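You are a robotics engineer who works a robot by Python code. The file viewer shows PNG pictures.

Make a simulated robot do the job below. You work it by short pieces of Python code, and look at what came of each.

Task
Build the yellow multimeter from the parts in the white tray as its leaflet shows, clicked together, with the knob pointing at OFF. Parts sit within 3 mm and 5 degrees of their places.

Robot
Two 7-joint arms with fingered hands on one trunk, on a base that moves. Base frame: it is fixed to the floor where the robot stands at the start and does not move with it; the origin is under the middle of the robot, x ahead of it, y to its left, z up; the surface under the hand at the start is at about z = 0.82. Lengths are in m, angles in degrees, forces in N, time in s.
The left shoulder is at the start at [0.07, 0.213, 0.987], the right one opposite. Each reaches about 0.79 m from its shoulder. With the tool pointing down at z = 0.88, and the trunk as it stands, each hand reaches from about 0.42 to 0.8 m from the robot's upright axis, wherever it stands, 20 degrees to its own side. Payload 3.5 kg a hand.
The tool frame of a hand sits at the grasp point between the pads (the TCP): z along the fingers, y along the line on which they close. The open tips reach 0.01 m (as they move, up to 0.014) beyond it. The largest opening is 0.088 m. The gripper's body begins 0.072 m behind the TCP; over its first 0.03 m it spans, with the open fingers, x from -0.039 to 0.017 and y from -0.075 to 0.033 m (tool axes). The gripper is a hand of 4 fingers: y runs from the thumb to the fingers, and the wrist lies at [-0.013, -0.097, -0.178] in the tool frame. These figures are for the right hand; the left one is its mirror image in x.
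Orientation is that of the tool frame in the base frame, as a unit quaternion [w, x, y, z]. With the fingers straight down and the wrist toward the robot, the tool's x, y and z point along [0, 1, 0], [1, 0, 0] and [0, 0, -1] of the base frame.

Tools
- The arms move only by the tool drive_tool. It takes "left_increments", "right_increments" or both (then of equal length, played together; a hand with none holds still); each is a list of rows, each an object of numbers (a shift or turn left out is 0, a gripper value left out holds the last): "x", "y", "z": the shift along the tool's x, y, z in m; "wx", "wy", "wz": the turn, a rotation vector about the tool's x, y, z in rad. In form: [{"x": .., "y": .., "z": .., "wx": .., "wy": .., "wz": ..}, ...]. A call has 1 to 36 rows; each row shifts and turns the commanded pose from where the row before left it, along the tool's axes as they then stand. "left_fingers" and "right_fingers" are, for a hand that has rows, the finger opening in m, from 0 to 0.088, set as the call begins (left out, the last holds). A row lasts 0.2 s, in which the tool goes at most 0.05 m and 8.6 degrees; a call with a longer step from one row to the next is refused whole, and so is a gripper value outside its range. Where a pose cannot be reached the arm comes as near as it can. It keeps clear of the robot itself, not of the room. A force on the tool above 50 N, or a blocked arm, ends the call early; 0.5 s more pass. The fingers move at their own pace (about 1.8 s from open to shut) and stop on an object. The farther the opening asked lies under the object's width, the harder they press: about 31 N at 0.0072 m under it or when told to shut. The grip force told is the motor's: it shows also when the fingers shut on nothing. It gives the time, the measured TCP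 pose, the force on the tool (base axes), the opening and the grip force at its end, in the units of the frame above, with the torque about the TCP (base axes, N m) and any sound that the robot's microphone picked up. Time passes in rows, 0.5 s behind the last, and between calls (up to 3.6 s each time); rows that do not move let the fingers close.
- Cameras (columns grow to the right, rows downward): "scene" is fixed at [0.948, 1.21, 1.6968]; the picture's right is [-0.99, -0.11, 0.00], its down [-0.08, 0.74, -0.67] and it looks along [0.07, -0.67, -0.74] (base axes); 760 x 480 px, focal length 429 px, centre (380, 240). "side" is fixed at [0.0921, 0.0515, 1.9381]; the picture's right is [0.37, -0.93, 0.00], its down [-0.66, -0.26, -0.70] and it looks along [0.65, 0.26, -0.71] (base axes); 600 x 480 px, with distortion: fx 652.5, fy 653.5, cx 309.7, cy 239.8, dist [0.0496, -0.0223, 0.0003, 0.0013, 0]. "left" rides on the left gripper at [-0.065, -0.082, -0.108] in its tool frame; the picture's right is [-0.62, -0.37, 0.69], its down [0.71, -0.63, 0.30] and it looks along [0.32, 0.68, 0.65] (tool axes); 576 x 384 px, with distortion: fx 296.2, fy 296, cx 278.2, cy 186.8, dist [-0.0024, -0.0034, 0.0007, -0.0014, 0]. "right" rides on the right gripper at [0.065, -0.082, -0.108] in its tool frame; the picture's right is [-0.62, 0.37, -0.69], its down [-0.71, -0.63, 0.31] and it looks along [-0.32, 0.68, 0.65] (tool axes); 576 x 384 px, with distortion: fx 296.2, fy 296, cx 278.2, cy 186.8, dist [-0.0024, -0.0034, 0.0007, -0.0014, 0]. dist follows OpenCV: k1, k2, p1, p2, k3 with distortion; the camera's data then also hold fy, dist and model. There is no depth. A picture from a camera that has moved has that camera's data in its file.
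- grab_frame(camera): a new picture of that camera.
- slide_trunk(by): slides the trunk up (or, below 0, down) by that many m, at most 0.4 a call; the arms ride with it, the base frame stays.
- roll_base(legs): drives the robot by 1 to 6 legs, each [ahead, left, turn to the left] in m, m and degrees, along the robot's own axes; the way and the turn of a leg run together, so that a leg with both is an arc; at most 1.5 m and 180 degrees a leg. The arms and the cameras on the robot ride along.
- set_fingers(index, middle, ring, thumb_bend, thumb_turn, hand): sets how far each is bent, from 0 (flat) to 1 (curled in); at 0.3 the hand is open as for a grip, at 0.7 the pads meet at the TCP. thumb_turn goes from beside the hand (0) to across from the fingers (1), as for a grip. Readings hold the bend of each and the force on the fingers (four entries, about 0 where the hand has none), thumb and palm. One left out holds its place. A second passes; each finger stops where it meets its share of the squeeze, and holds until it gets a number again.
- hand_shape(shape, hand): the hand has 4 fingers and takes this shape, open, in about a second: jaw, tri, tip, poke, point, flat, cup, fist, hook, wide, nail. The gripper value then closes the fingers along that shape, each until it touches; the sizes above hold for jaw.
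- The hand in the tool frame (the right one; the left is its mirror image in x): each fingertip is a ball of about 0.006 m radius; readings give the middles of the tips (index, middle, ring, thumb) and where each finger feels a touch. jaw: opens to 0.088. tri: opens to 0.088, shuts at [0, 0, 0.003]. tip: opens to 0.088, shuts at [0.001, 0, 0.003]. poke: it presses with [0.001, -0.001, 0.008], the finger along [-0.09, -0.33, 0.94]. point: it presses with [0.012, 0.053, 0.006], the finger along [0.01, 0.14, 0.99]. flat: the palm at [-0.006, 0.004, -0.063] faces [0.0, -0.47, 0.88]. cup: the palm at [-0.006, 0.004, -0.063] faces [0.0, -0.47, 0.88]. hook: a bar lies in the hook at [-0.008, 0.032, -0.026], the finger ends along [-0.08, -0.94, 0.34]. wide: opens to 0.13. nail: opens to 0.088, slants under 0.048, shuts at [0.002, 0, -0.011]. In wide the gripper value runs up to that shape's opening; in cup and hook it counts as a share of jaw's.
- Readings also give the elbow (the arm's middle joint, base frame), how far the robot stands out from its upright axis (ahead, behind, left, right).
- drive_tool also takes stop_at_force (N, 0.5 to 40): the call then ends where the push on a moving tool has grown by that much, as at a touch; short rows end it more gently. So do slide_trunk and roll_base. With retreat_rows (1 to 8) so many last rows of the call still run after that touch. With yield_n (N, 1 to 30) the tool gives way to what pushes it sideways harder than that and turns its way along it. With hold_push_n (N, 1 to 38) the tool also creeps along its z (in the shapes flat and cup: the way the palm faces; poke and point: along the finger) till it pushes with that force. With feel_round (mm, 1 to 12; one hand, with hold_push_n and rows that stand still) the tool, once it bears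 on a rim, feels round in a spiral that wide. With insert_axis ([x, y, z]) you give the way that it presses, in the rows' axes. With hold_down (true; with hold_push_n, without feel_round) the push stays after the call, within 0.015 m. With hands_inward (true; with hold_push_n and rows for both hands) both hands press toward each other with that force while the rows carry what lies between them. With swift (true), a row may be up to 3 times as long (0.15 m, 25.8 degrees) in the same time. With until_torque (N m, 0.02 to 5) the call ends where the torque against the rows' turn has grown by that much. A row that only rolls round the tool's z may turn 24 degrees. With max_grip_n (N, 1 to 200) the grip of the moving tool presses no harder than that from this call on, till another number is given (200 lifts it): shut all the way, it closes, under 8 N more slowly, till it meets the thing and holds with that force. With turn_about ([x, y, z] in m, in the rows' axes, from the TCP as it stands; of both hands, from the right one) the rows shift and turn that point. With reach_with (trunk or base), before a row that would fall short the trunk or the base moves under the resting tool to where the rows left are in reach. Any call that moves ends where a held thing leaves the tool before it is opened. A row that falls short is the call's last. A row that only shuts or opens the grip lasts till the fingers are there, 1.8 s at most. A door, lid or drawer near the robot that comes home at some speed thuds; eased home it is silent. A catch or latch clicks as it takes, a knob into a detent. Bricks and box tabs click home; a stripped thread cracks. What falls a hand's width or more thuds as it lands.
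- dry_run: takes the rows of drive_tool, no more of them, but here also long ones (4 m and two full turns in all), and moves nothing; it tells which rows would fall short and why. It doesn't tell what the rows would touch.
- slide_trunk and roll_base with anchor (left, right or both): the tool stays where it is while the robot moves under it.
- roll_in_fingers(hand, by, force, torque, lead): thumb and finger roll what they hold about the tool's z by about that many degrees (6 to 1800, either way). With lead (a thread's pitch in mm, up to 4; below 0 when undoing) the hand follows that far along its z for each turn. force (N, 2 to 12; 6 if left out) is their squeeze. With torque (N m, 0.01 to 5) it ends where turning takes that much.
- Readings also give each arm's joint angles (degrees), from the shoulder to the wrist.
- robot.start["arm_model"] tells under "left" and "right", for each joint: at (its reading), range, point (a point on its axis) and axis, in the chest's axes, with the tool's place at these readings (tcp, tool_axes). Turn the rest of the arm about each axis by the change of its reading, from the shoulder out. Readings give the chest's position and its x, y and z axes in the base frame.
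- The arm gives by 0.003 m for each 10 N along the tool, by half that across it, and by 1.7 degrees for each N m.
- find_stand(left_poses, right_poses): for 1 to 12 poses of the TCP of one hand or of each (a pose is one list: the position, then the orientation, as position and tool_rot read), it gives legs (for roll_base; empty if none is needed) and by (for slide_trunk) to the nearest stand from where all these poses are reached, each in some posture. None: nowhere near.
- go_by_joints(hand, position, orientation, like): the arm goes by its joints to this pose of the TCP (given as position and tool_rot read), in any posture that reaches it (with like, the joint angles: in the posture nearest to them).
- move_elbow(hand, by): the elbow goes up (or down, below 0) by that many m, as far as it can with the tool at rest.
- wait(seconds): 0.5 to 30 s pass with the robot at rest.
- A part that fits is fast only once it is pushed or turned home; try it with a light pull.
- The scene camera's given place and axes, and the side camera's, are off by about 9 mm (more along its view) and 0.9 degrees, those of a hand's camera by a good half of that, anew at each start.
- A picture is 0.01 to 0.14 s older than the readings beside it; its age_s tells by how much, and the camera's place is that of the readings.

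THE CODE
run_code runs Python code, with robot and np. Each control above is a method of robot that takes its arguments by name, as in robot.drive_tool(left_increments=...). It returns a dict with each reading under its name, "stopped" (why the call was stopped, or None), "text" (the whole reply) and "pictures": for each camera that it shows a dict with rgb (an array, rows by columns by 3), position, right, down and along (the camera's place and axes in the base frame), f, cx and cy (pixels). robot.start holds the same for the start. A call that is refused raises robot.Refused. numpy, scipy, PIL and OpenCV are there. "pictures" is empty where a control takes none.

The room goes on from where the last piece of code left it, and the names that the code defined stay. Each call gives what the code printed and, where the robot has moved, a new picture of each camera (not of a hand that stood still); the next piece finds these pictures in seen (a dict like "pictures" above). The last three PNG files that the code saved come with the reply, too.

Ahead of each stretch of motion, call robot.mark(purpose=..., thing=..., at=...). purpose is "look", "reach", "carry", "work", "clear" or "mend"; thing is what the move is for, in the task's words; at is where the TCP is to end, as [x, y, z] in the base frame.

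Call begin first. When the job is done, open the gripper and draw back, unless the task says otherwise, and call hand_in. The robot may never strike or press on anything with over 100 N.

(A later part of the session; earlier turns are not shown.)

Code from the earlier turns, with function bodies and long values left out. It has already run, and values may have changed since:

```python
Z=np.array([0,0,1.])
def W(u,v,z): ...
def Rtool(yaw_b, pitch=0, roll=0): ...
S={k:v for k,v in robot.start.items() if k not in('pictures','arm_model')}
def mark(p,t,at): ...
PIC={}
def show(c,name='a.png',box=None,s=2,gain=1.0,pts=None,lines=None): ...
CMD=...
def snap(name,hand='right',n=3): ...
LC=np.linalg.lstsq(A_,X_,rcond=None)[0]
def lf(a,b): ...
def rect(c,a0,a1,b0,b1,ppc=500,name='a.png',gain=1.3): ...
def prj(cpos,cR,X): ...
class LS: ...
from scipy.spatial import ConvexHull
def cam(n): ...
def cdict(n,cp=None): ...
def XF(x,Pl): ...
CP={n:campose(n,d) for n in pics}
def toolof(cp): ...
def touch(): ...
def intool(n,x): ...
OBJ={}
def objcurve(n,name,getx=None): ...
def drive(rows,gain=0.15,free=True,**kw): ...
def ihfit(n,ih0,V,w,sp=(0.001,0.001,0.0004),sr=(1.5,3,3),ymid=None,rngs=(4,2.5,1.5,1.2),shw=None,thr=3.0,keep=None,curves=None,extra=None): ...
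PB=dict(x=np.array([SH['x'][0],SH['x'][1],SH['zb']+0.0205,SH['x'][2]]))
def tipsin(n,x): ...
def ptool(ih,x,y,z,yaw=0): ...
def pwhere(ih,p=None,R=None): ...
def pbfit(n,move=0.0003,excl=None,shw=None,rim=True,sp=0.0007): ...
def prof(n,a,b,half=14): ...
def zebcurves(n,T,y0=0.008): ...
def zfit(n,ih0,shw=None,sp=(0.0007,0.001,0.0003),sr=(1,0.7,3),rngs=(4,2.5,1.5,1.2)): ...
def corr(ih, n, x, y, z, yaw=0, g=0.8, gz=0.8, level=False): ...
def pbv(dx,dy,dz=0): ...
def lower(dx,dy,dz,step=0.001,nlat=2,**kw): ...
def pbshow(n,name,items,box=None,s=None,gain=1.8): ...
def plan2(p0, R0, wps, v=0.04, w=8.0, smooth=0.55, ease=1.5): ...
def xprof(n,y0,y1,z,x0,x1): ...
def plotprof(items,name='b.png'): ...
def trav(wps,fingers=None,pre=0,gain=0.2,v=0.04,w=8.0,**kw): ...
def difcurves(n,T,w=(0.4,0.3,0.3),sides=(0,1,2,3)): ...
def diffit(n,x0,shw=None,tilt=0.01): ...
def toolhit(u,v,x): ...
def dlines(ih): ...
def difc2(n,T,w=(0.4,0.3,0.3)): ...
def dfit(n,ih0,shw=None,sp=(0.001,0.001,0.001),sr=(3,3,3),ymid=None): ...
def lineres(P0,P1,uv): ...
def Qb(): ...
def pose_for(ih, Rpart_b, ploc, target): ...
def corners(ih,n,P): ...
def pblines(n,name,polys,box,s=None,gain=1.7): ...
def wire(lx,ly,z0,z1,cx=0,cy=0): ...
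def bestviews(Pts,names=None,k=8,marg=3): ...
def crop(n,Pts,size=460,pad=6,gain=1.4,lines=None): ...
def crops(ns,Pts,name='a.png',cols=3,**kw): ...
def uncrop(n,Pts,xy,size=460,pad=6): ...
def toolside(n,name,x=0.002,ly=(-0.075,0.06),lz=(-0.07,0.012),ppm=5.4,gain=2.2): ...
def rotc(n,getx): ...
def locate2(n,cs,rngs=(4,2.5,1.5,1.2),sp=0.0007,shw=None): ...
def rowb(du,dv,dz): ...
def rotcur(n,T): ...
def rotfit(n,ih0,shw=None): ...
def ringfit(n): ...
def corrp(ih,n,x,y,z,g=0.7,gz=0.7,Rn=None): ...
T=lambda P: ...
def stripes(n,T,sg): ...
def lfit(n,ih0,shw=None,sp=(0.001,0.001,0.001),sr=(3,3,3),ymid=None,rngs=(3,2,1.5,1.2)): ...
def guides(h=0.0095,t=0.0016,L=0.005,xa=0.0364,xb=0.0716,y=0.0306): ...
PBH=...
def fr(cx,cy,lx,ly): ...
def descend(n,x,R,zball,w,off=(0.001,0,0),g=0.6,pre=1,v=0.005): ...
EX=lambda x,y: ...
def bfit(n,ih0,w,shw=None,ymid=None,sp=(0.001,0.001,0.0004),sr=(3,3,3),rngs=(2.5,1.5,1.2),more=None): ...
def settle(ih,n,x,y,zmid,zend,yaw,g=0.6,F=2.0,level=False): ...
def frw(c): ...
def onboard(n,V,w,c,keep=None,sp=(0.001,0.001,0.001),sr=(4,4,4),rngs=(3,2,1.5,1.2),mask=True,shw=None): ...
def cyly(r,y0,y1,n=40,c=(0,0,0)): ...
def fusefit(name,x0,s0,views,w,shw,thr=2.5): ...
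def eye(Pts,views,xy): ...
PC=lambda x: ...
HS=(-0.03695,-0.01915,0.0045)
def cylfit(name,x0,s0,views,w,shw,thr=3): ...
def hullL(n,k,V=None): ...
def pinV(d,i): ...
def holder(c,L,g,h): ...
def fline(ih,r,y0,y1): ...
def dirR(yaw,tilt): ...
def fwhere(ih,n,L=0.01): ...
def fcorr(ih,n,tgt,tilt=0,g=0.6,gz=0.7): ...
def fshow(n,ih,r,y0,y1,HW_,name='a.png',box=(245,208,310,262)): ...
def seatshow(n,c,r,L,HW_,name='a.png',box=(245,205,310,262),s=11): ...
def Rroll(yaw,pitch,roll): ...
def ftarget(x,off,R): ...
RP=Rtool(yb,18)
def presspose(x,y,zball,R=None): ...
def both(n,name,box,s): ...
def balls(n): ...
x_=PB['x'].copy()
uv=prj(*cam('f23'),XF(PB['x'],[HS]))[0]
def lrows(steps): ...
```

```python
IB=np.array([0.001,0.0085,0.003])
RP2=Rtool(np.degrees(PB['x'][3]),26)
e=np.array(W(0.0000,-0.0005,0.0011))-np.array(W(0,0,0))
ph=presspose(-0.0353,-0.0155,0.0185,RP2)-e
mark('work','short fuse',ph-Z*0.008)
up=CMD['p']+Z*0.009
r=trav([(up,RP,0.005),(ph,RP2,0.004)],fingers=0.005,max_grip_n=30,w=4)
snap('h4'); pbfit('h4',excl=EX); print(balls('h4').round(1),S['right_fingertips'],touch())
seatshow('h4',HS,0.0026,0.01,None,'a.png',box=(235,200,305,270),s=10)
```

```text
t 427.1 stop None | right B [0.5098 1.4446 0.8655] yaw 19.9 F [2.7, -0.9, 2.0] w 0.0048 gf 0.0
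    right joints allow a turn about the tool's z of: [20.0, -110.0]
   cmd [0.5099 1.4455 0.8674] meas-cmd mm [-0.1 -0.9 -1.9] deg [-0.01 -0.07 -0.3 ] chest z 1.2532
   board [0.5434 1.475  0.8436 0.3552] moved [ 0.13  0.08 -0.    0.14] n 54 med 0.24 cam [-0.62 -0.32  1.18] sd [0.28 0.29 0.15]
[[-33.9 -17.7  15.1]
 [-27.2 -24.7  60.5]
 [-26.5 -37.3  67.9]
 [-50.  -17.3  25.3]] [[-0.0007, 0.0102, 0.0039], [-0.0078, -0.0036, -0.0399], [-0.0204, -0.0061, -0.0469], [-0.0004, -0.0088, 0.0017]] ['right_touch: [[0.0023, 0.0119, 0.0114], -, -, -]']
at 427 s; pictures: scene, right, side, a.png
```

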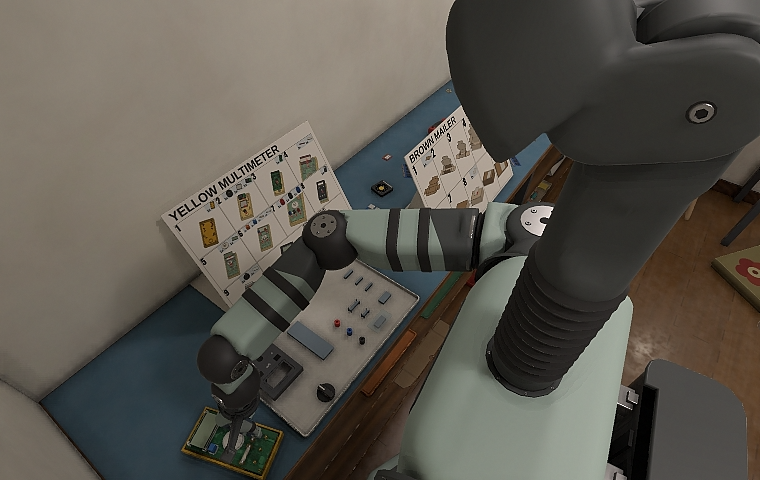

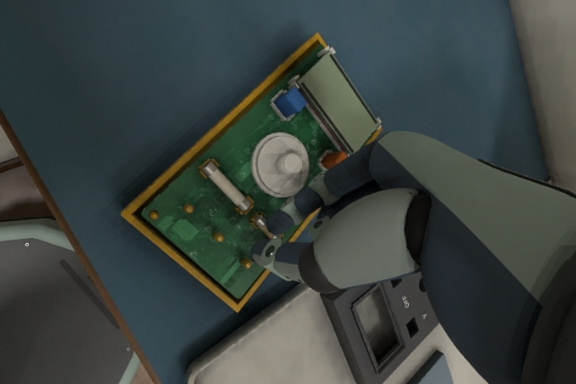

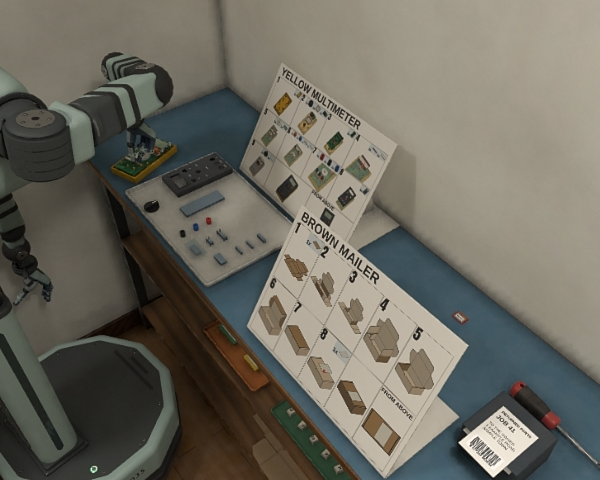

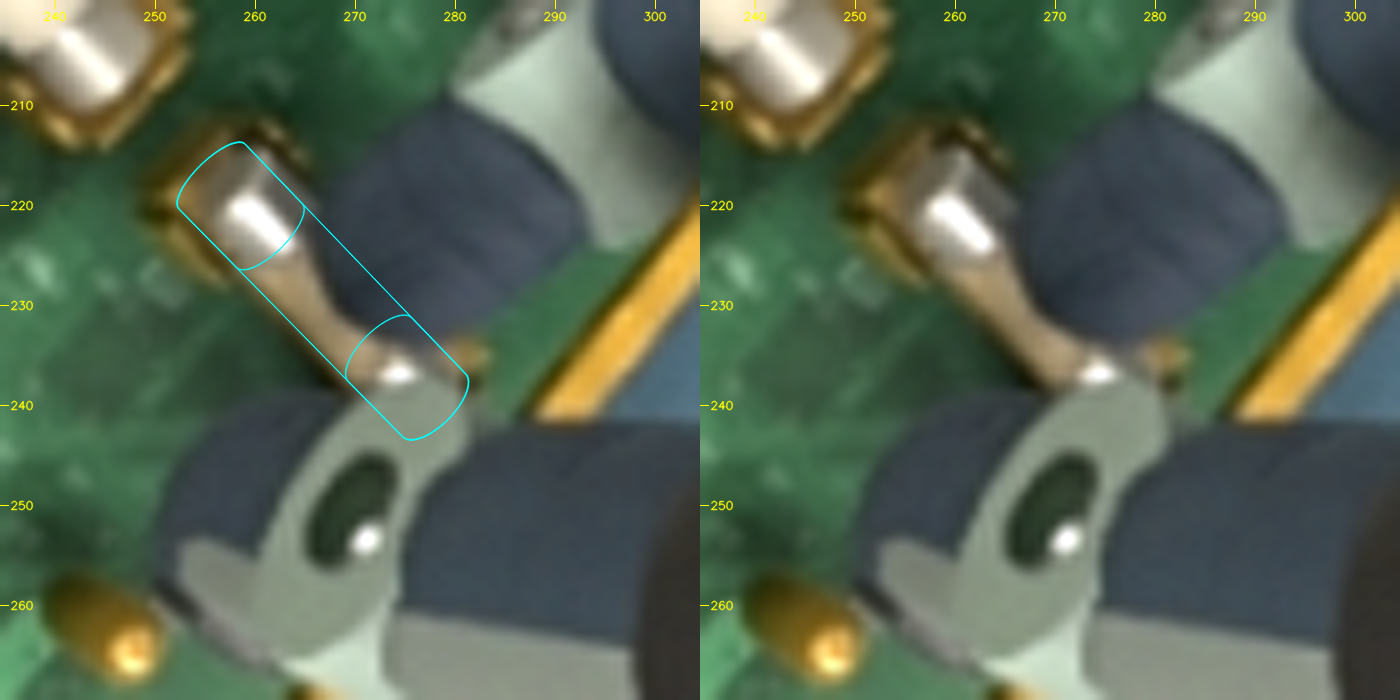

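```python
mark('work','short fuse',CMD['p']+pbv(-0.002,0.001)-Z*0.006)
r=drive(lrows([(-1.0,0.7,0),(-0.8,0.6,-0.6)]+[(0,0,-1)]*9),free=False,stop_at_force=15)
print(S['right_fingertips'],touch(),S['right_finger forces'])
snap('h5'); pbfit('h5',excl=EX)
print(balls('h5').round(1))
seatshow('h5',HS,0.0026,0.01,None,'a.png',box=(235,200,305,270),s=10)
```

```text
t 429.8 stop None | right B [0.5083 1.446  0.8608] yaw 20.1 F [-2.8, -0.8, 11.5] w 0.0026 gf 0.1
    right joints allow a turn about the tool's z of: [20.0, -110.0] | heard: snap
   cmd [0.5077 1.4459 0.8574] meas-cmd mm [0.6 0.  3.4] deg [ 0.27 -0.01 -0.14] chest z 1.2542
[[0.0009, 0.0055, 0.003], [-0.0078, -0.0036, -0.0399], [-0.0204, -0.0061, -0.0469], [-0.0004, -0.0088, 0.0017]] ['right_touch: [[0.0035, 0.0091, 0.009], -, -, -]'] [11.8, 0.0, 0.0, 0.1, 0.0, 0.1]
   board [0.5433 1.4751 0.8436 0.3502] moved [-0.04  0.1  -0.   -0.29] n 49 med 0.26 cam [ 0.3  -0.42  0.56] sd [0.28 0.29 0.15]
[[-38.8 -14.7  12.9]
 [-28.2 -23.4  55.4]
 [-27.4 -36.   62.8]
 [-51.1 -16.   20.3]]
at 430 s; pictures: scene, right, side, a.png
```

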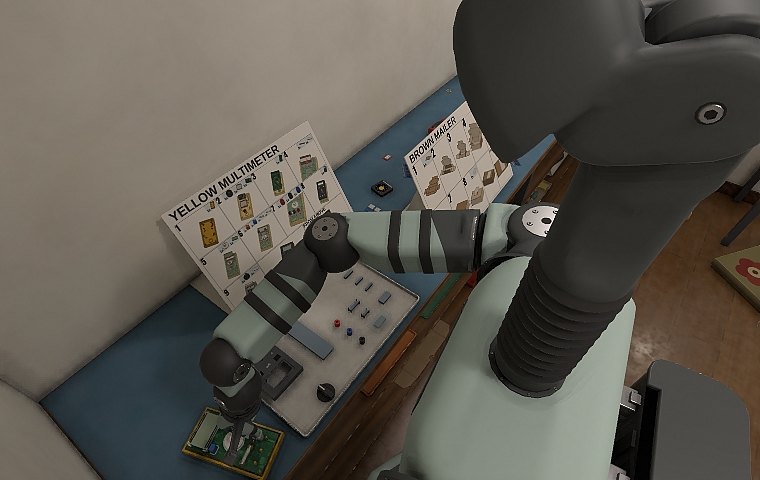

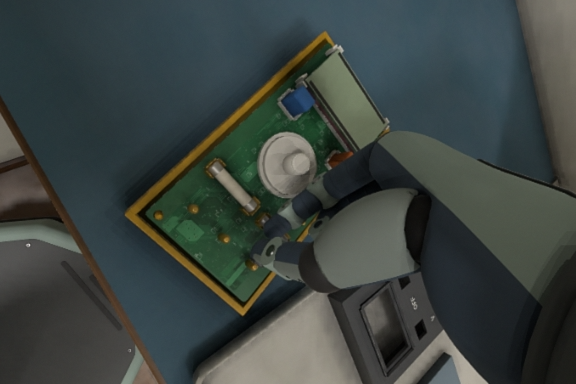

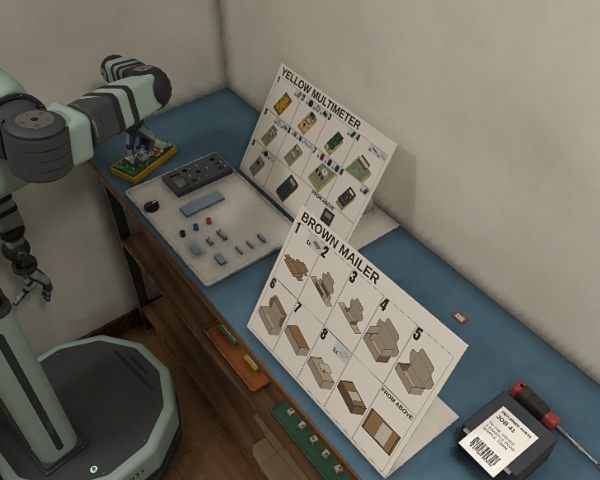

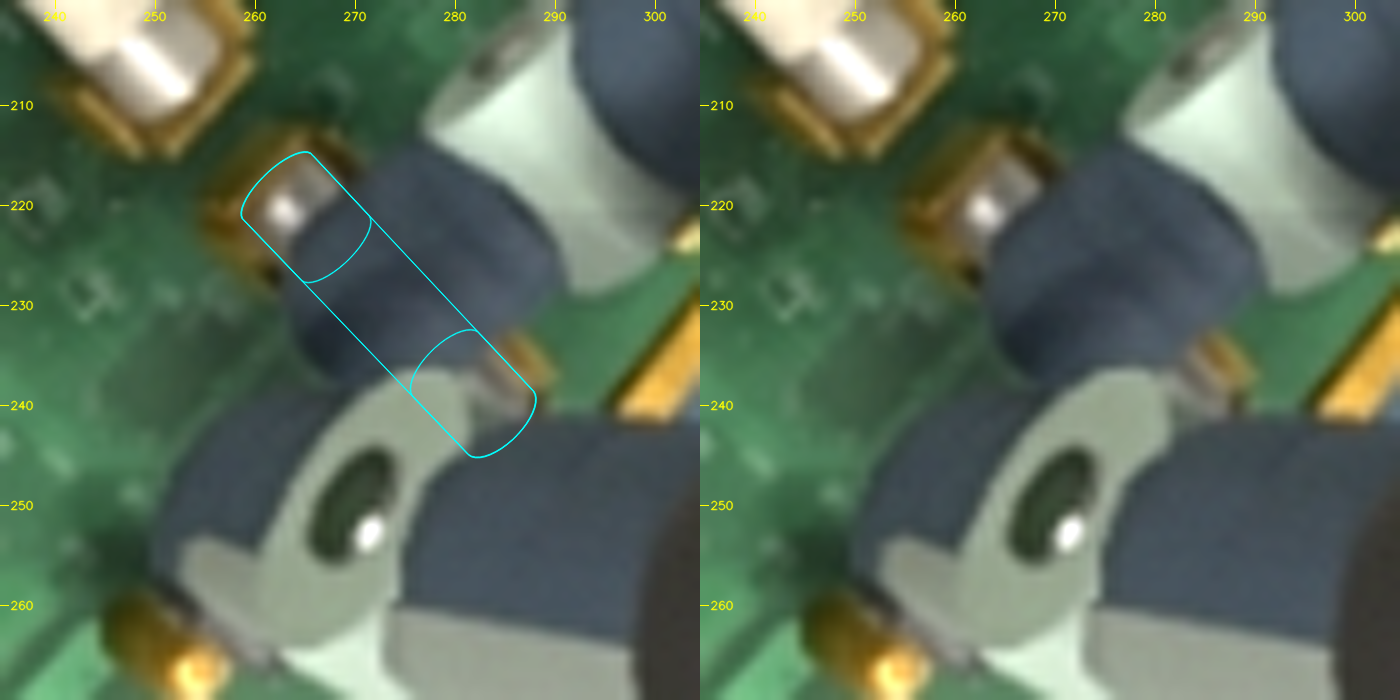

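```python
print(LC)
print({k:(OBJ[k]['x'].round(4),OBJ[k]['s'],OBJ[k]['w']) for k in ('jR','jB','jK','win')})
def lfbest(a0,a1,b0,b1):
    P=lf(np.array([a0,a1,a1,a0]),np.array([b0,b0,b1,b1])); return bestviews(P)
for box in [(0.5,0.75,0.4,0.7),(0,0.25,0.7,1),(0.25,0.5,0.7,1),(0.5,0.75,0.7,1)]:
    print(box,[(round(a),n) for a,n,_ in lfbest(*box)])
```

```text
[[ 1.4015  0.6601  1.0601]
 [-0.0504 -0.0851  0.0009]
 [-0.0363  0.0204 -0.0759]]
{'jR': (array([ 0.5556,  1.163 ,  0.8247, -0.    ]), array([0.0061, 0.0142]), (0.8, -0.5, -0.3)), 'jB': (array([0.5196, 1.1628, 0.8248, 0.    ]), array([0.0061, 0.0141]), (-0.6, -0.2, 0.8)), 'jK': (array([ 0.4838,  1.1625,  0.8245, -0.    ]), array([0.0063, 0.0135]), (-0.33, -0.33, -0.33)), 'win': (array([0.4816, 1.1   , 0.8326, 0.004 ]), array([0.0284, 0.0567, 0.0039]), (-0.9, 0.3, 0.6))}
(0.5, 0.75, 0.4, 0.7) [(28, 't2'), (26, 't1'), (20, 'r8')]
(0, 0.25, 0.7, 1) [(33, 't2'), (24, 't1'), (17, 'r8')]
(0.25, 0.5, 0.7, 1) [(31, 't2'), (25, 't1'), (18, 'r8')]
(0.5, 0.75, 0.7, 1) [(30, 't2'), (26, 't1'), (19, 'r8')]
at 430 s; pictures: none, as the robot has not moved
```

```python
for box in [(2,3,1,2),(3,4,1,2),(0,1,2,3),(1,2,2,3),(2,3,2,3),(3,4,2,3)]:
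    print(box,[(round(a),n) for a,n,_ in lfbest(*box)])
n7=lfbest(2,3,1,2)[0][1]; rect(cdict(n7),2,3,1,2,700,'a.png',1.4)
n8=lfbest(3,4,1,2)[0][1]; rect(cdict(n8),3,4,1,2,700,'b.png',1.4)
n9=lfbest(0,1,2,3)[0][1]; rect(cdict(n9),0,1,2,3,700,'c.png',1.4)
```

```text
(2, 3, 1, 2) [(121, 't3'), (110, 'o1'), (98, 't4'), (88, 't2'), (38, 'r2')]
(3, 4, 1, 2) [(102, 'z1'), (96, 't3'), (95, 'z10'), (94, 'z9'), (91, 't4'), (90, 'z8'), (42, 'r2')]
(0, 1, 2, 3) [(124, 'k7'), (94, 't1'), (79, 'b2'), (79, 'b3'), (77, 'o8'), (77, 'o9'), (77, 'o6'), (77, 'o7')]
(1, 2, 2, 3) [(148, 'g3'), (144, 'g2'), (140, 'g4'), (133, 'g1'), (120, 't2'), (101, 'b1'), (100, 'b4'), (95, 't4')]
(2, 3, 2, 3) [(144, 'g3'), (141, 'a2'), (140, 'g2'), (137, 'g4'), (131, 'a1'), (131, 'a0'), (130, 'g1'), (112, 'f12')]
(3, 4, 2, 3) [(113, 'a2'), (106, 'a1'), (106, 'a0'), (96, 'z2'), (95, 'z3'), (93, 'o3'), (92, 'o2'), (91, 'k2')]
at 430 s; pictures: a.png, b.png, c.png
```

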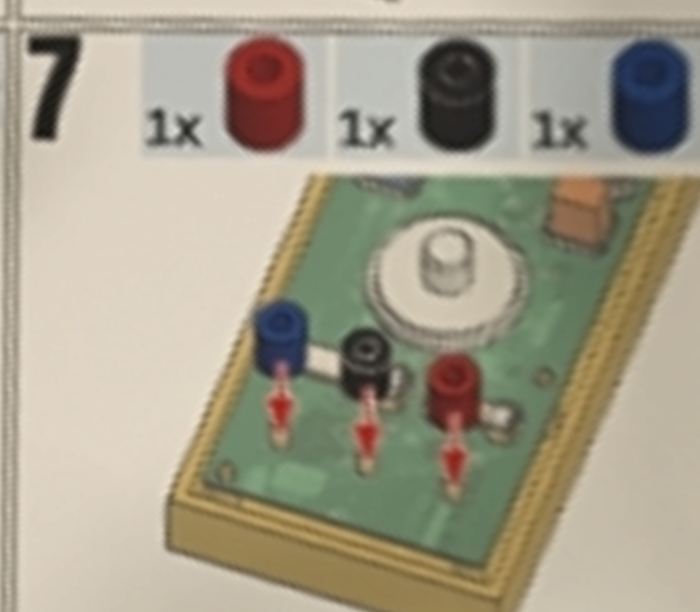

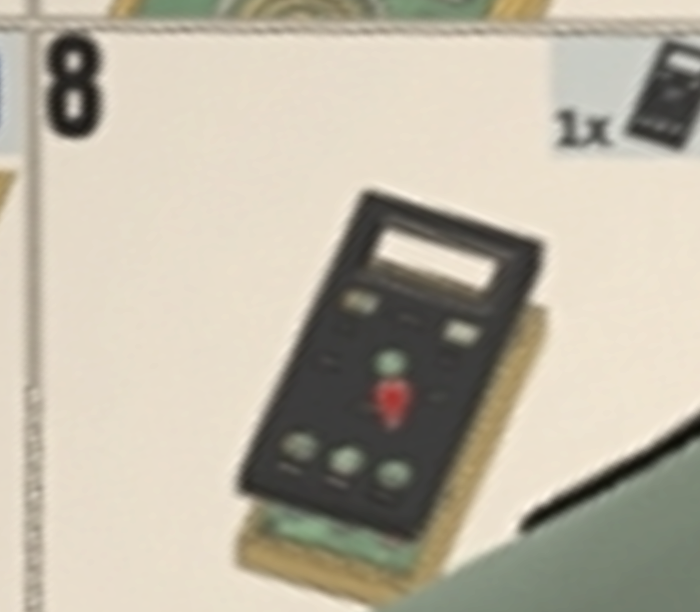

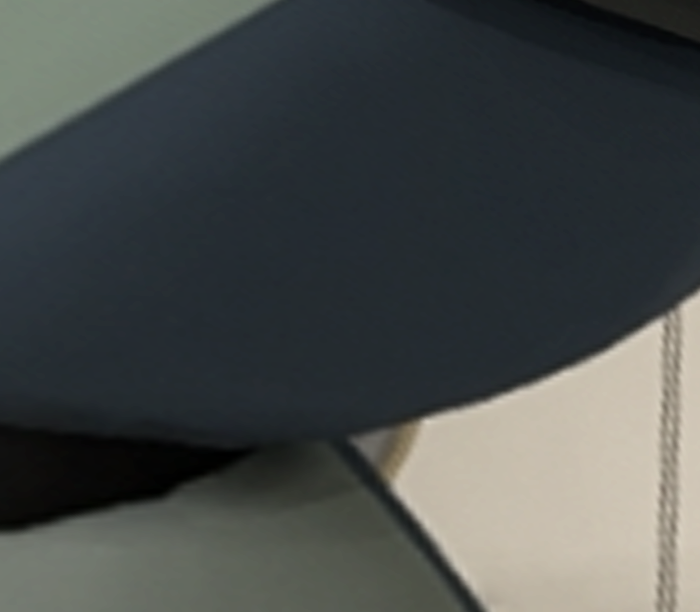

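```python
RJ=Rtool(25,0)
def jhover(k,R,h=0.010):
    x=OBJ[k]['x']; return W(x[0],x[1],0.8248+0.0141+0.003+h)-R@np.array([0.001,0,0])
ph=jhover('jR',RJ)
mark('reach','red jack',ph-Z*0.014)
p0=CMD['p'].copy(); up=p0+Z*0.028
mid=W(0.545,1.26,0.885)
r=trav([(up,Rtool(20,20),0.015),(mid,RJ),(ph+Z*0.012,RJ,0.03),(ph,RJ,0.007)],fingers=0.026,pre=0,max_grip_n=5)
snap('j1'); locate2('j1',[objcurve('j1',k) for k in ('jR','jB','jK')],shw='a.png'); tipsin('j1',OBJ['jR']['x'])
```

```text
t 433.3 stop None | right B [0.556  1.16   0.8504] yaw 25.1 F [0.0, 0.3, 0.3] w 0.0266 gf 0.0
    right joints allow a turn about the tool's z of: [10.0, -180.0]
   cmd [0.556  1.1621 0.8519] meas-cmd mm [-0.  -2.1 -1.5] deg [0.21 0.3  0.06] chest z 1.2537
  fit j1 n 117 med|e| 0.10 rms 0.18
   located j1 [ 0.2  -1.12  0.33] sd [0.05 0.06 0.12] tool [0.5569 1.1587 0.8513]
   tips in part: index [18.6  4.3 23.5] thumb [-16.8 -12.6  25.5] []
at 433 s; pictures: scene, right, side, a.png
```

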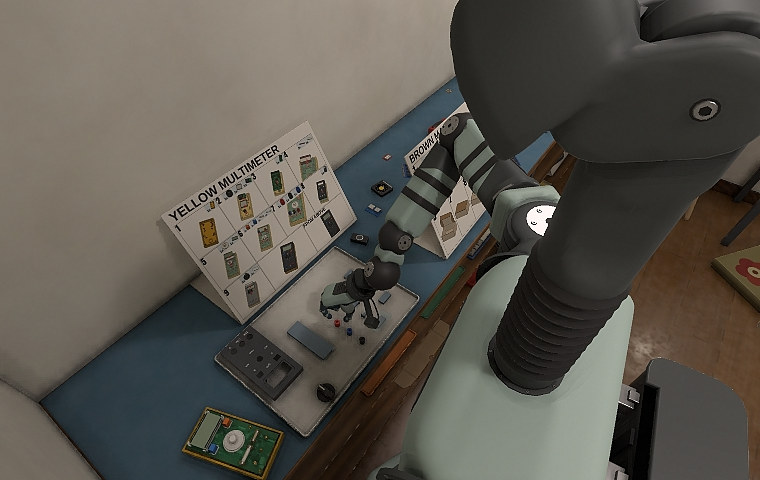

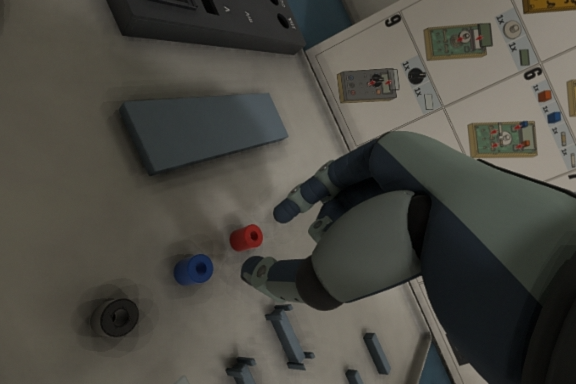

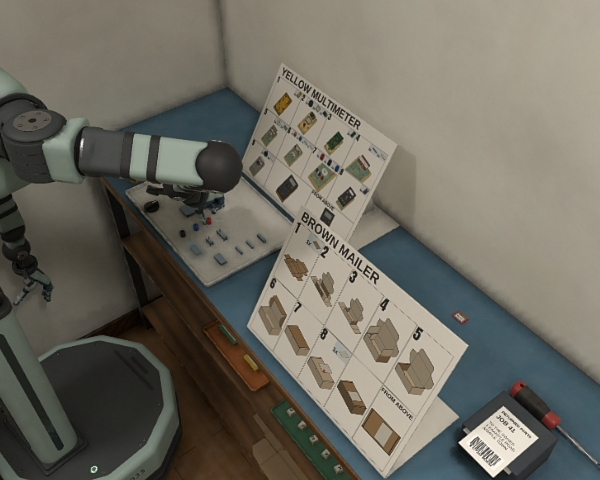

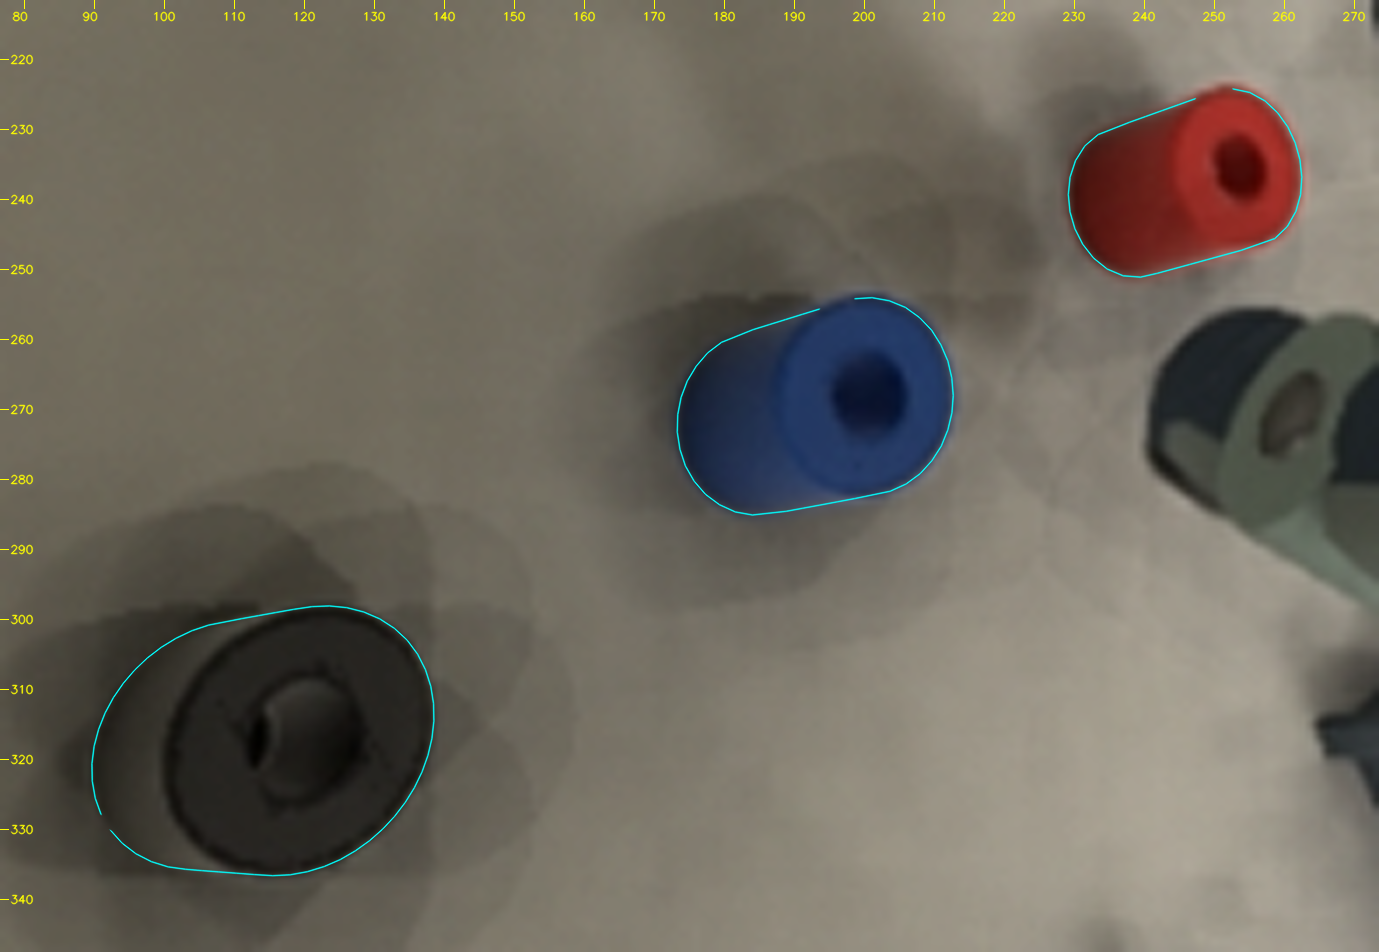

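```python
descend('j1',OBJ['jR']['x'],RJ,0.0103,0.020,g=0.7,pre=0)
snap('j2'); locate2('j2',[objcurve('j2',k) for k in ('jR','jB','jK')],shw='a.png'); t=tipsin('j2',OBJ['jR']['x'])
print((intool('j2',OBJ['jR']['x'])[0]*1e3).round(2))
```

```text
seen-cmd [ 0.9 -2.9 -0.3]
t 435.5 stop None | right B [0.5543 1.1637 0.8371] yaw 25.1 F [0.4, -0.5, 0.7] w 0.0215 gf 0.1
    right joints allow a turn about the tool's z of: [10.0, -180.0]
   cmd [0.5554 1.1642 0.8378] meas-cmd mm [-1.1 -0.5 -0.7] deg [0.21 0.3  0.06] chest z 1.2537
  fit j2 n 109 med|e| 0.11 rms 0.18
   located j2 [-0.09 -0.94  0.59] sd [0.04 0.06 0.11] tool [0.555  1.1636 0.8374]
   tips in part: index [12.6  7.6 10.1] thumb [-16.   -6.9  10.5] []
[-0.78  0.32 12.74]
at 436 s; pictures: scene, right, side, a.png
```

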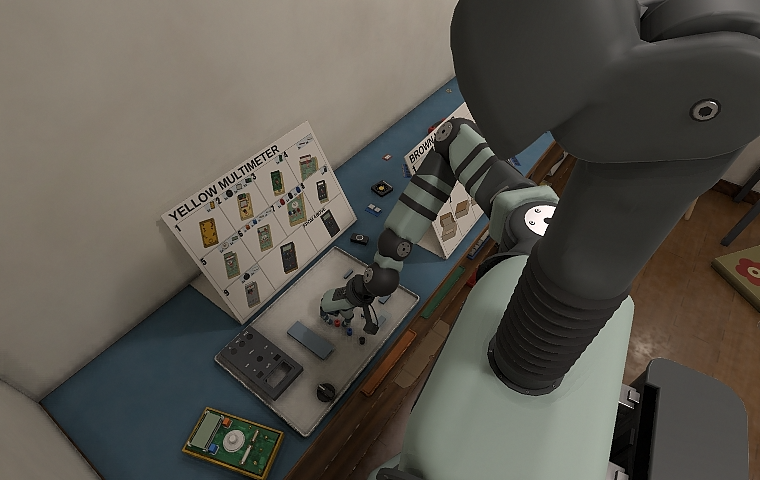

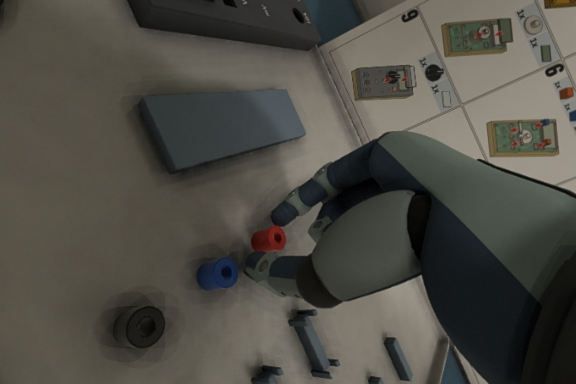

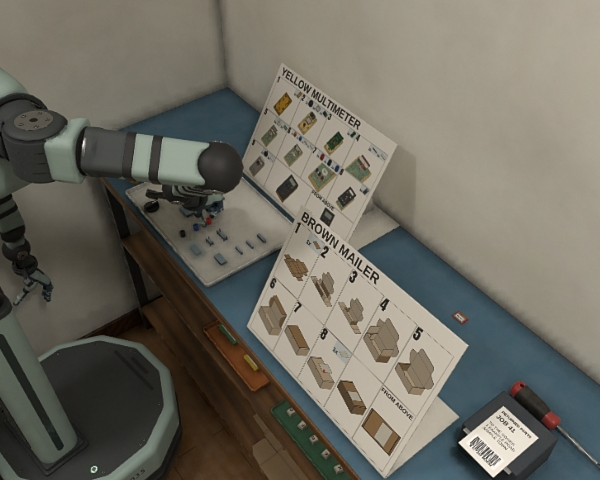

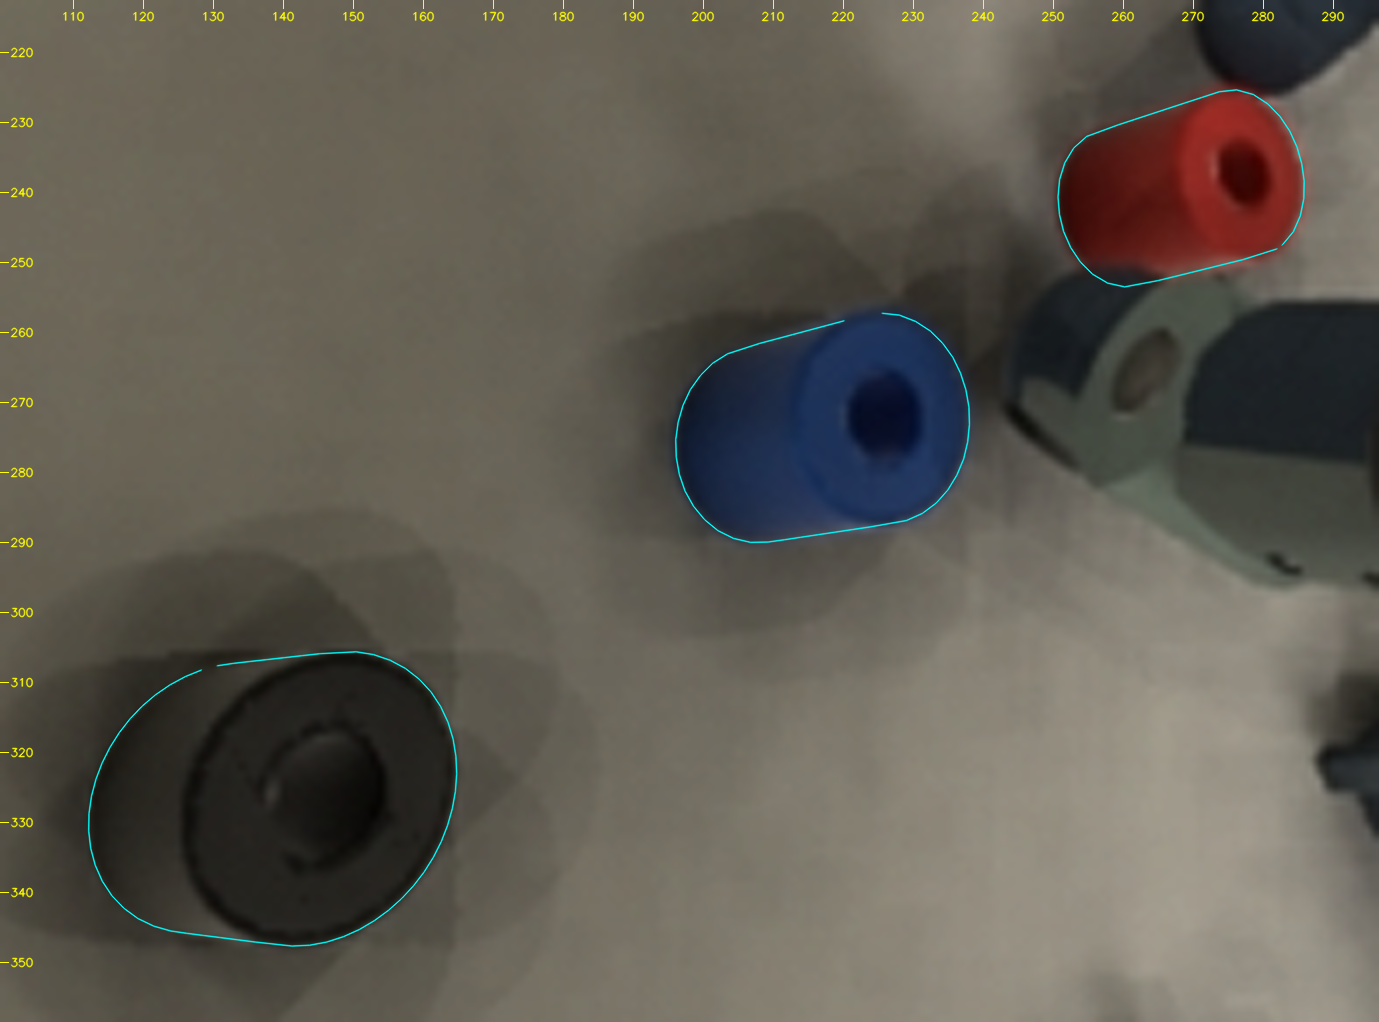

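```python
def pinchj(k,n,n2,F=6):
    ih=intool(n,OBJ[k]['x']); dx=float(np.clip((ih[0][0]-0.0005)*0.9,-0.002,0.002)); dy=float(np.clip((ih[0][1]+0.0006)*0.6,-0.002,0.002)); print('shift',round(dx*1e3,2),round(dy*1e3,2))
    rows=[dict(x=dx,y=dy),{},{},{}] if max(abs(dx),abs(dy))>0.0005 else [{}]
    drive(rows,right_fingers=0.0,max_grip_n=F,gain=0); print('   tips',S['right_fingertips'],'ff',S['right_finger forces'],touch())
    snap(n2); t=S['right_fingertips']; ym=(t[0][1]+t[3][1])/2
    return ihfit(n2,(ih[0]-[dx,dy,0],ih[1]),OBJ[k]['V'],OBJ[k]['w'],sp=(0.001,0.001,0.0005),sr=(3,3,0.01),ymid=ym,shw='a.png')
ihR=pinchj('jR','j2','j3')
```

```text
shift -1.15 0.55
t 436.8 stop None | right B [0.5563 1.1622 0.8358] yaw 25.1 F [-0.3, -0.1, 0.8] w 0.0101 gf 6.2
    right joints allow a turn about the tool's z of: [20.0, -180.0]
   cmd [0.5564 1.1634 0.8378] meas-cmd mm [-0.  -1.2 -2. ] deg [0.21 0.3  0.06] chest z 1.2537
   tips [[0.0005, 0.0084, 0.0035], [-0.007, -0.0031, -0.0419], [-0.0209, -0.0065, -0.0492], [-0.0002, -0.0103, 0.0023]] ff [4.8, 0.0, 0.0, 0.0, 4.9, 0.0] ['right_touch: [[0.0004, 0.0048, 0.0035], -, -, [-0.0001, -0.007, 0.002]]']
  fit j3 n 10 med|e| 0.12 rms 0.12
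   in hand [ 0.7  -0.68 12.45] [ 0.6  -0.89  0.  ] sd [0.21 0.25 0.37] [2.5  2.11 0.01]
at 437 s; pictures: scene, right, side, a.png
```

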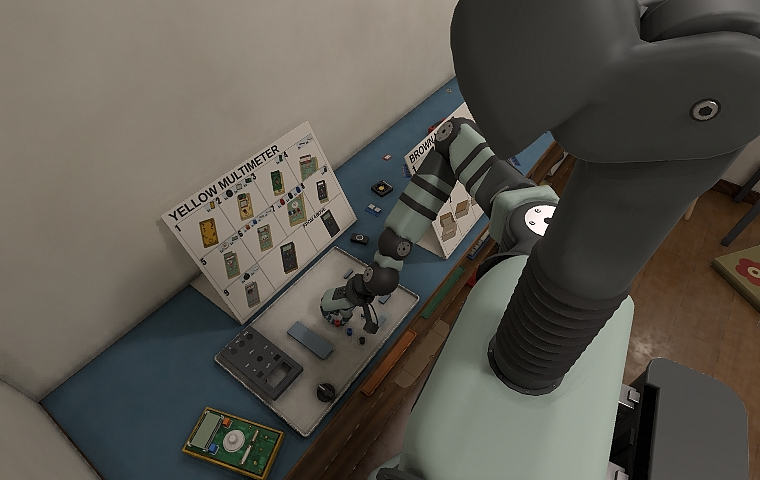

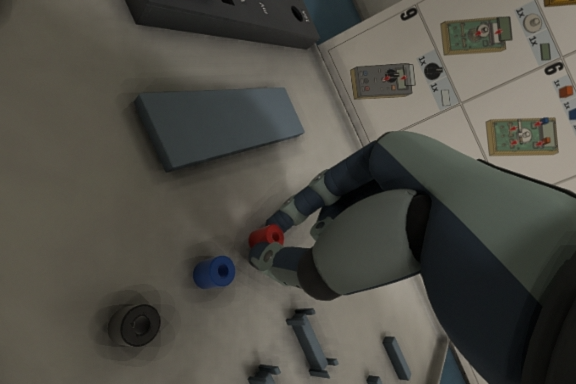

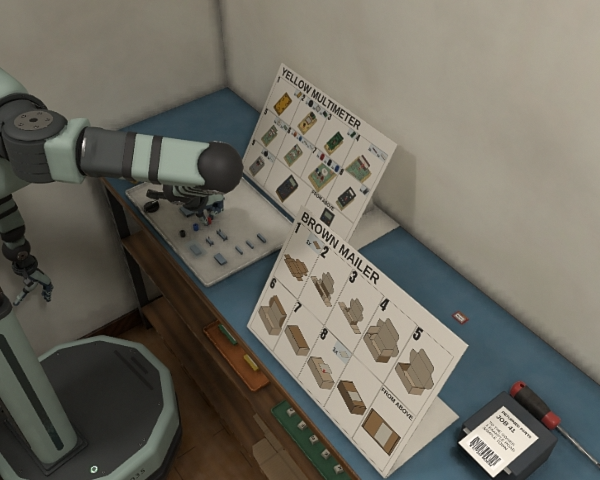

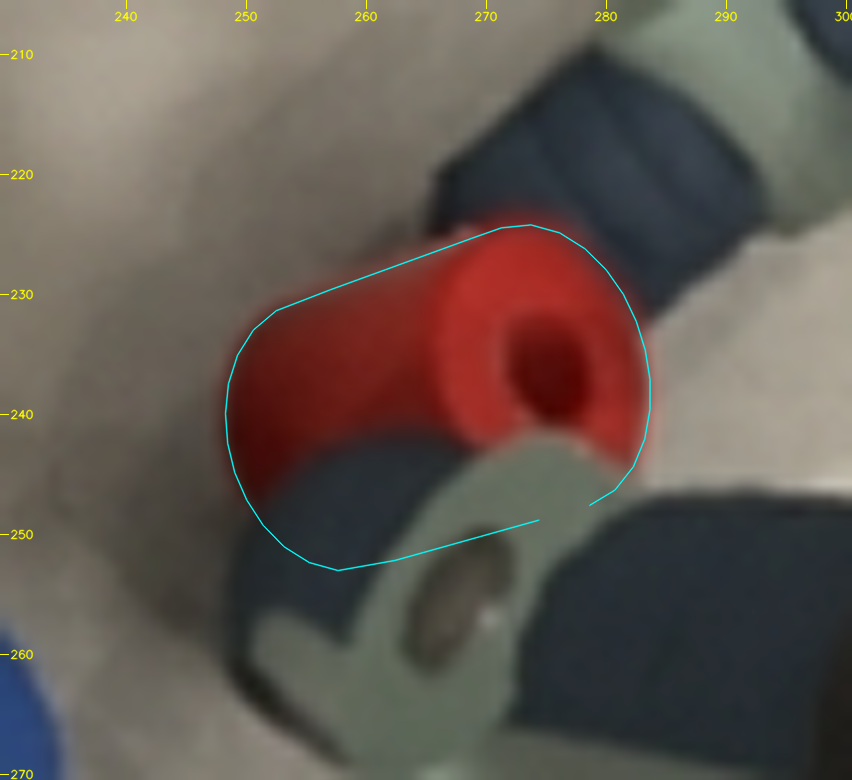

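```python
PIN={'jR':(-0.0590,-0.02215),'jK':(-0.0590,0.0),'jB':(-0.0590,0.02207)}
def carryj(k,ih,name,n,zl=0.028):
    pt,Rt=ptool(ih,*PIN[k],0.0135,5); mark('carry',name,ptool(ih,*PIN[k],0,5)[0])
    p0=CMD['p'].copy(); mid=W(0.50,1.33,0.888)
    trav([(p0+Z*zl,CMD['R'],0.015),(mid,Rtool(42,0)),(pt+Z*0.012,Rt,0.03),(pt,Rt,0.006)])
    snap(n); pbfit(n,excl=EX); t=S['right_fingertips']; ym=(t[0][1]+t[3][1])/2; print(t,S['right_grip_width'])
    ih2=ihfit(n,ih,OBJ[k]['V'],OBJ[k]['w'],sp=(0.001,0.001,0.0006),sr=(3,3,0.01),ymid=ym,shw='a.png')
    pwhere(ih2,*toolof(CP[n])); return ih2
ihR=carryj('jR',ihR,'red jack','j4')
```

```text
t 440.7 stop None | right B [0.495  1.4346 0.8692] yaw 50.1 F [0.8, -0.4, 0.6] w 0.0087 gf 5.7
    right joints allow a turn about the tool's z of: [50.0, -120.0]
   cmd [0.4966 1.4339 0.8695] meas-cmd mm [-1.6  0.8 -0.3] deg [ 0.01 -0.1  -0.04] chest z 1.2535
   board [0.5433 1.4752 0.8436 0.3511] moved [-0.02  0.14 -0.    0.05] n 28 med 0.16 cam [ 0.1  -0.69  0.37] sd [0.32 0.3  0.27]
[[0.0005, 0.0084, 0.0035], [-0.0067, -0.0027, -0.0493], [-0.0211, -0.004, -0.0537], [-0.0002, -0.0103, 0.0023]] 0.0087
  fit j4 n 9 med|e| 0.07 rms 0.09
   in hand [ 1.14 -0.82 12.23] [ 1.04 -0.1  -0.  ] sd [0.23 0.25 0.41] [2.65 2.51 0.01]
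   part on board mm [-59.87 -21.51  14.92] rpy [-0.67  0.97  4.84]
at 441 s; pictures: scene, right, side, a.png
```

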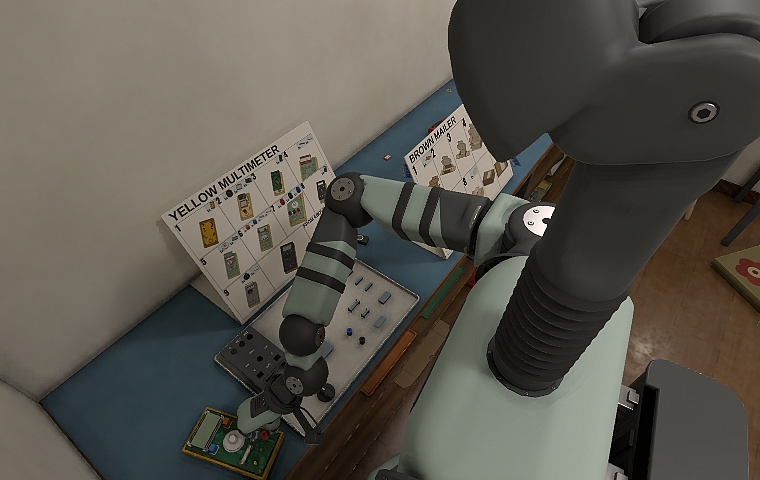

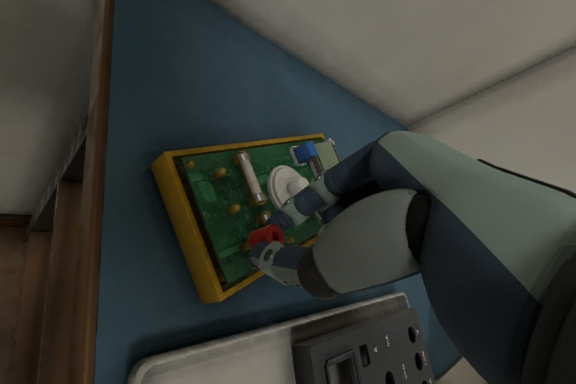

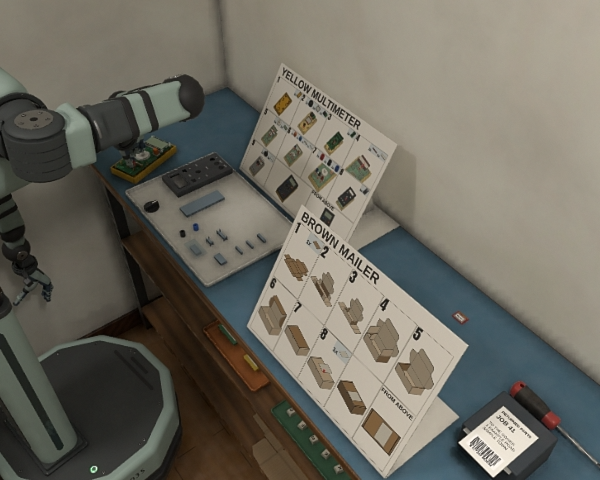

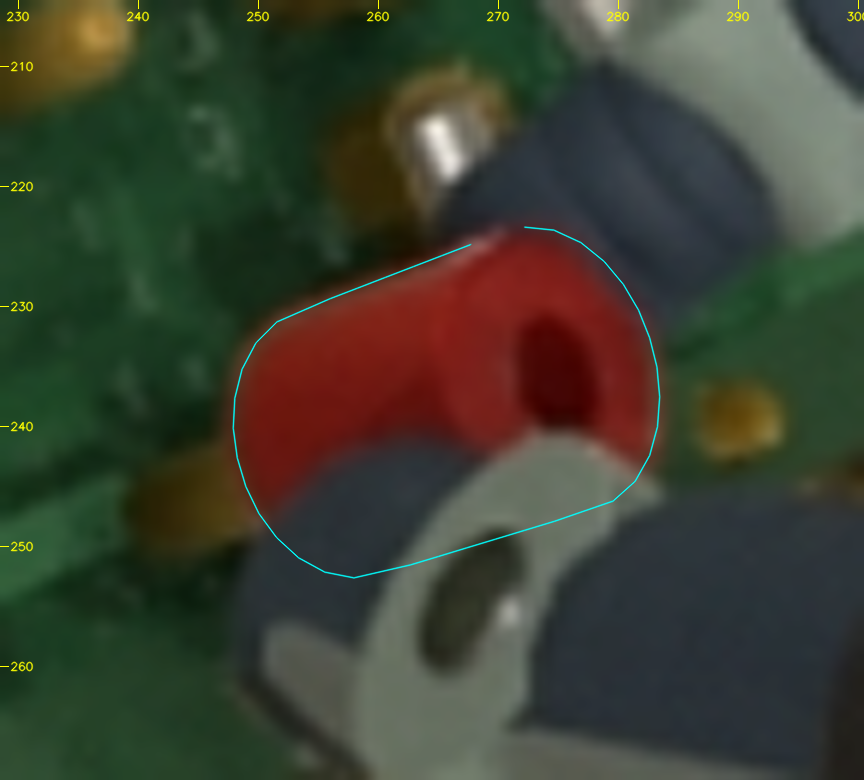

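```python
mark('work','red jack',ptool(ihR,*PIN['jR'],0,5)[0])
r=settle(ihR,'j4',*PIN['jR'],0.0105,-0.0012,5,g=0.6,F=3.5)
def chkj(k,ih,n):
    snap(n); pbfit(n,excl=EX); t=S['right_fingertips']; ym=(t[0][1]+t[3][1])/2; print(t,S['right_grip_width'],touch())
    ih2=ihfit(n,ih,OBJ[k]['V'],OBJ[k]['w'],sp=(0.001,0.001,0.0015),sr=(3,3,0.01),ymid=ym)
    pwhere(ih2,*toolof(CP[n]))
    uv=prj(*cam(n),XF(PB['x'],OBJ[k]['V']+[*PIN[k],0])); h=ConvexHull(uv).vertices
    show(PIC[n],'a.png',(225,200,305,270),12,2.0,lines=[uv[np.r_[h,h[0]]]]); return ih2
ih_=chkj('jR',ihR,'j5')
```

```text
seen-cmd [-0.3  0.1  1.3]
t 444.6 stop stopped in row 16 (right hand): the force on the tool changed by as much as was asked; the commanded pose now lies on the row's line, as far along as the tool got | right B [0.4968 1.4335 0.8551] yaw 50.4 F [-0.8, 1.4, 1.7] w 0.0086 gf 6.1
    right joints allow a turn about the tool's z of: [50.0, -120.0] | heard: snap | stopped in row 16 (right hand): the force on the tool changed by as much as was asked; the commanded pose now lies on the row's line, as far along as the tool got
   cmd [0.4972 1.4338 0.8547] meas-cmd mm [-0.4 -0.3  0.4] deg [-0.1  -0.08  0.13] chest z 1.2535
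   board [0.5433 1.4753 0.8436 0.3537] moved [-0.05  0.06 -0.    0.15] n 15 med 0.13 cam [ 0.28 -0.29  0.37] sd [0.38 0.3  0.36]
[[0.0009, 0.0085, 0.0026], [-0.0067, -0.0027, -0.0493], [-0.0211, -0.004, -0.0537], [0.0018, -0.0113, 0.0016]] 0.0086 ['right_touch: [[0.0011, 0.0048, 0.0035], -, -, [0.0014, -0.007, 0.0028]]']
  fit j5 n 9 med|e| 0.05 rms 0.06
   in hand [ 1.63 -1.28 11.43] [ 0.53 -0.53 -0.  ] sd [0.27 0.28 0.52] [2.74 2.18 0.01]
   part on board mm [-59.8  -21.89   0.67] rpy [-1.33  1.11  4.99]
at 445 s; pictures: scene, right, side, a.png
```

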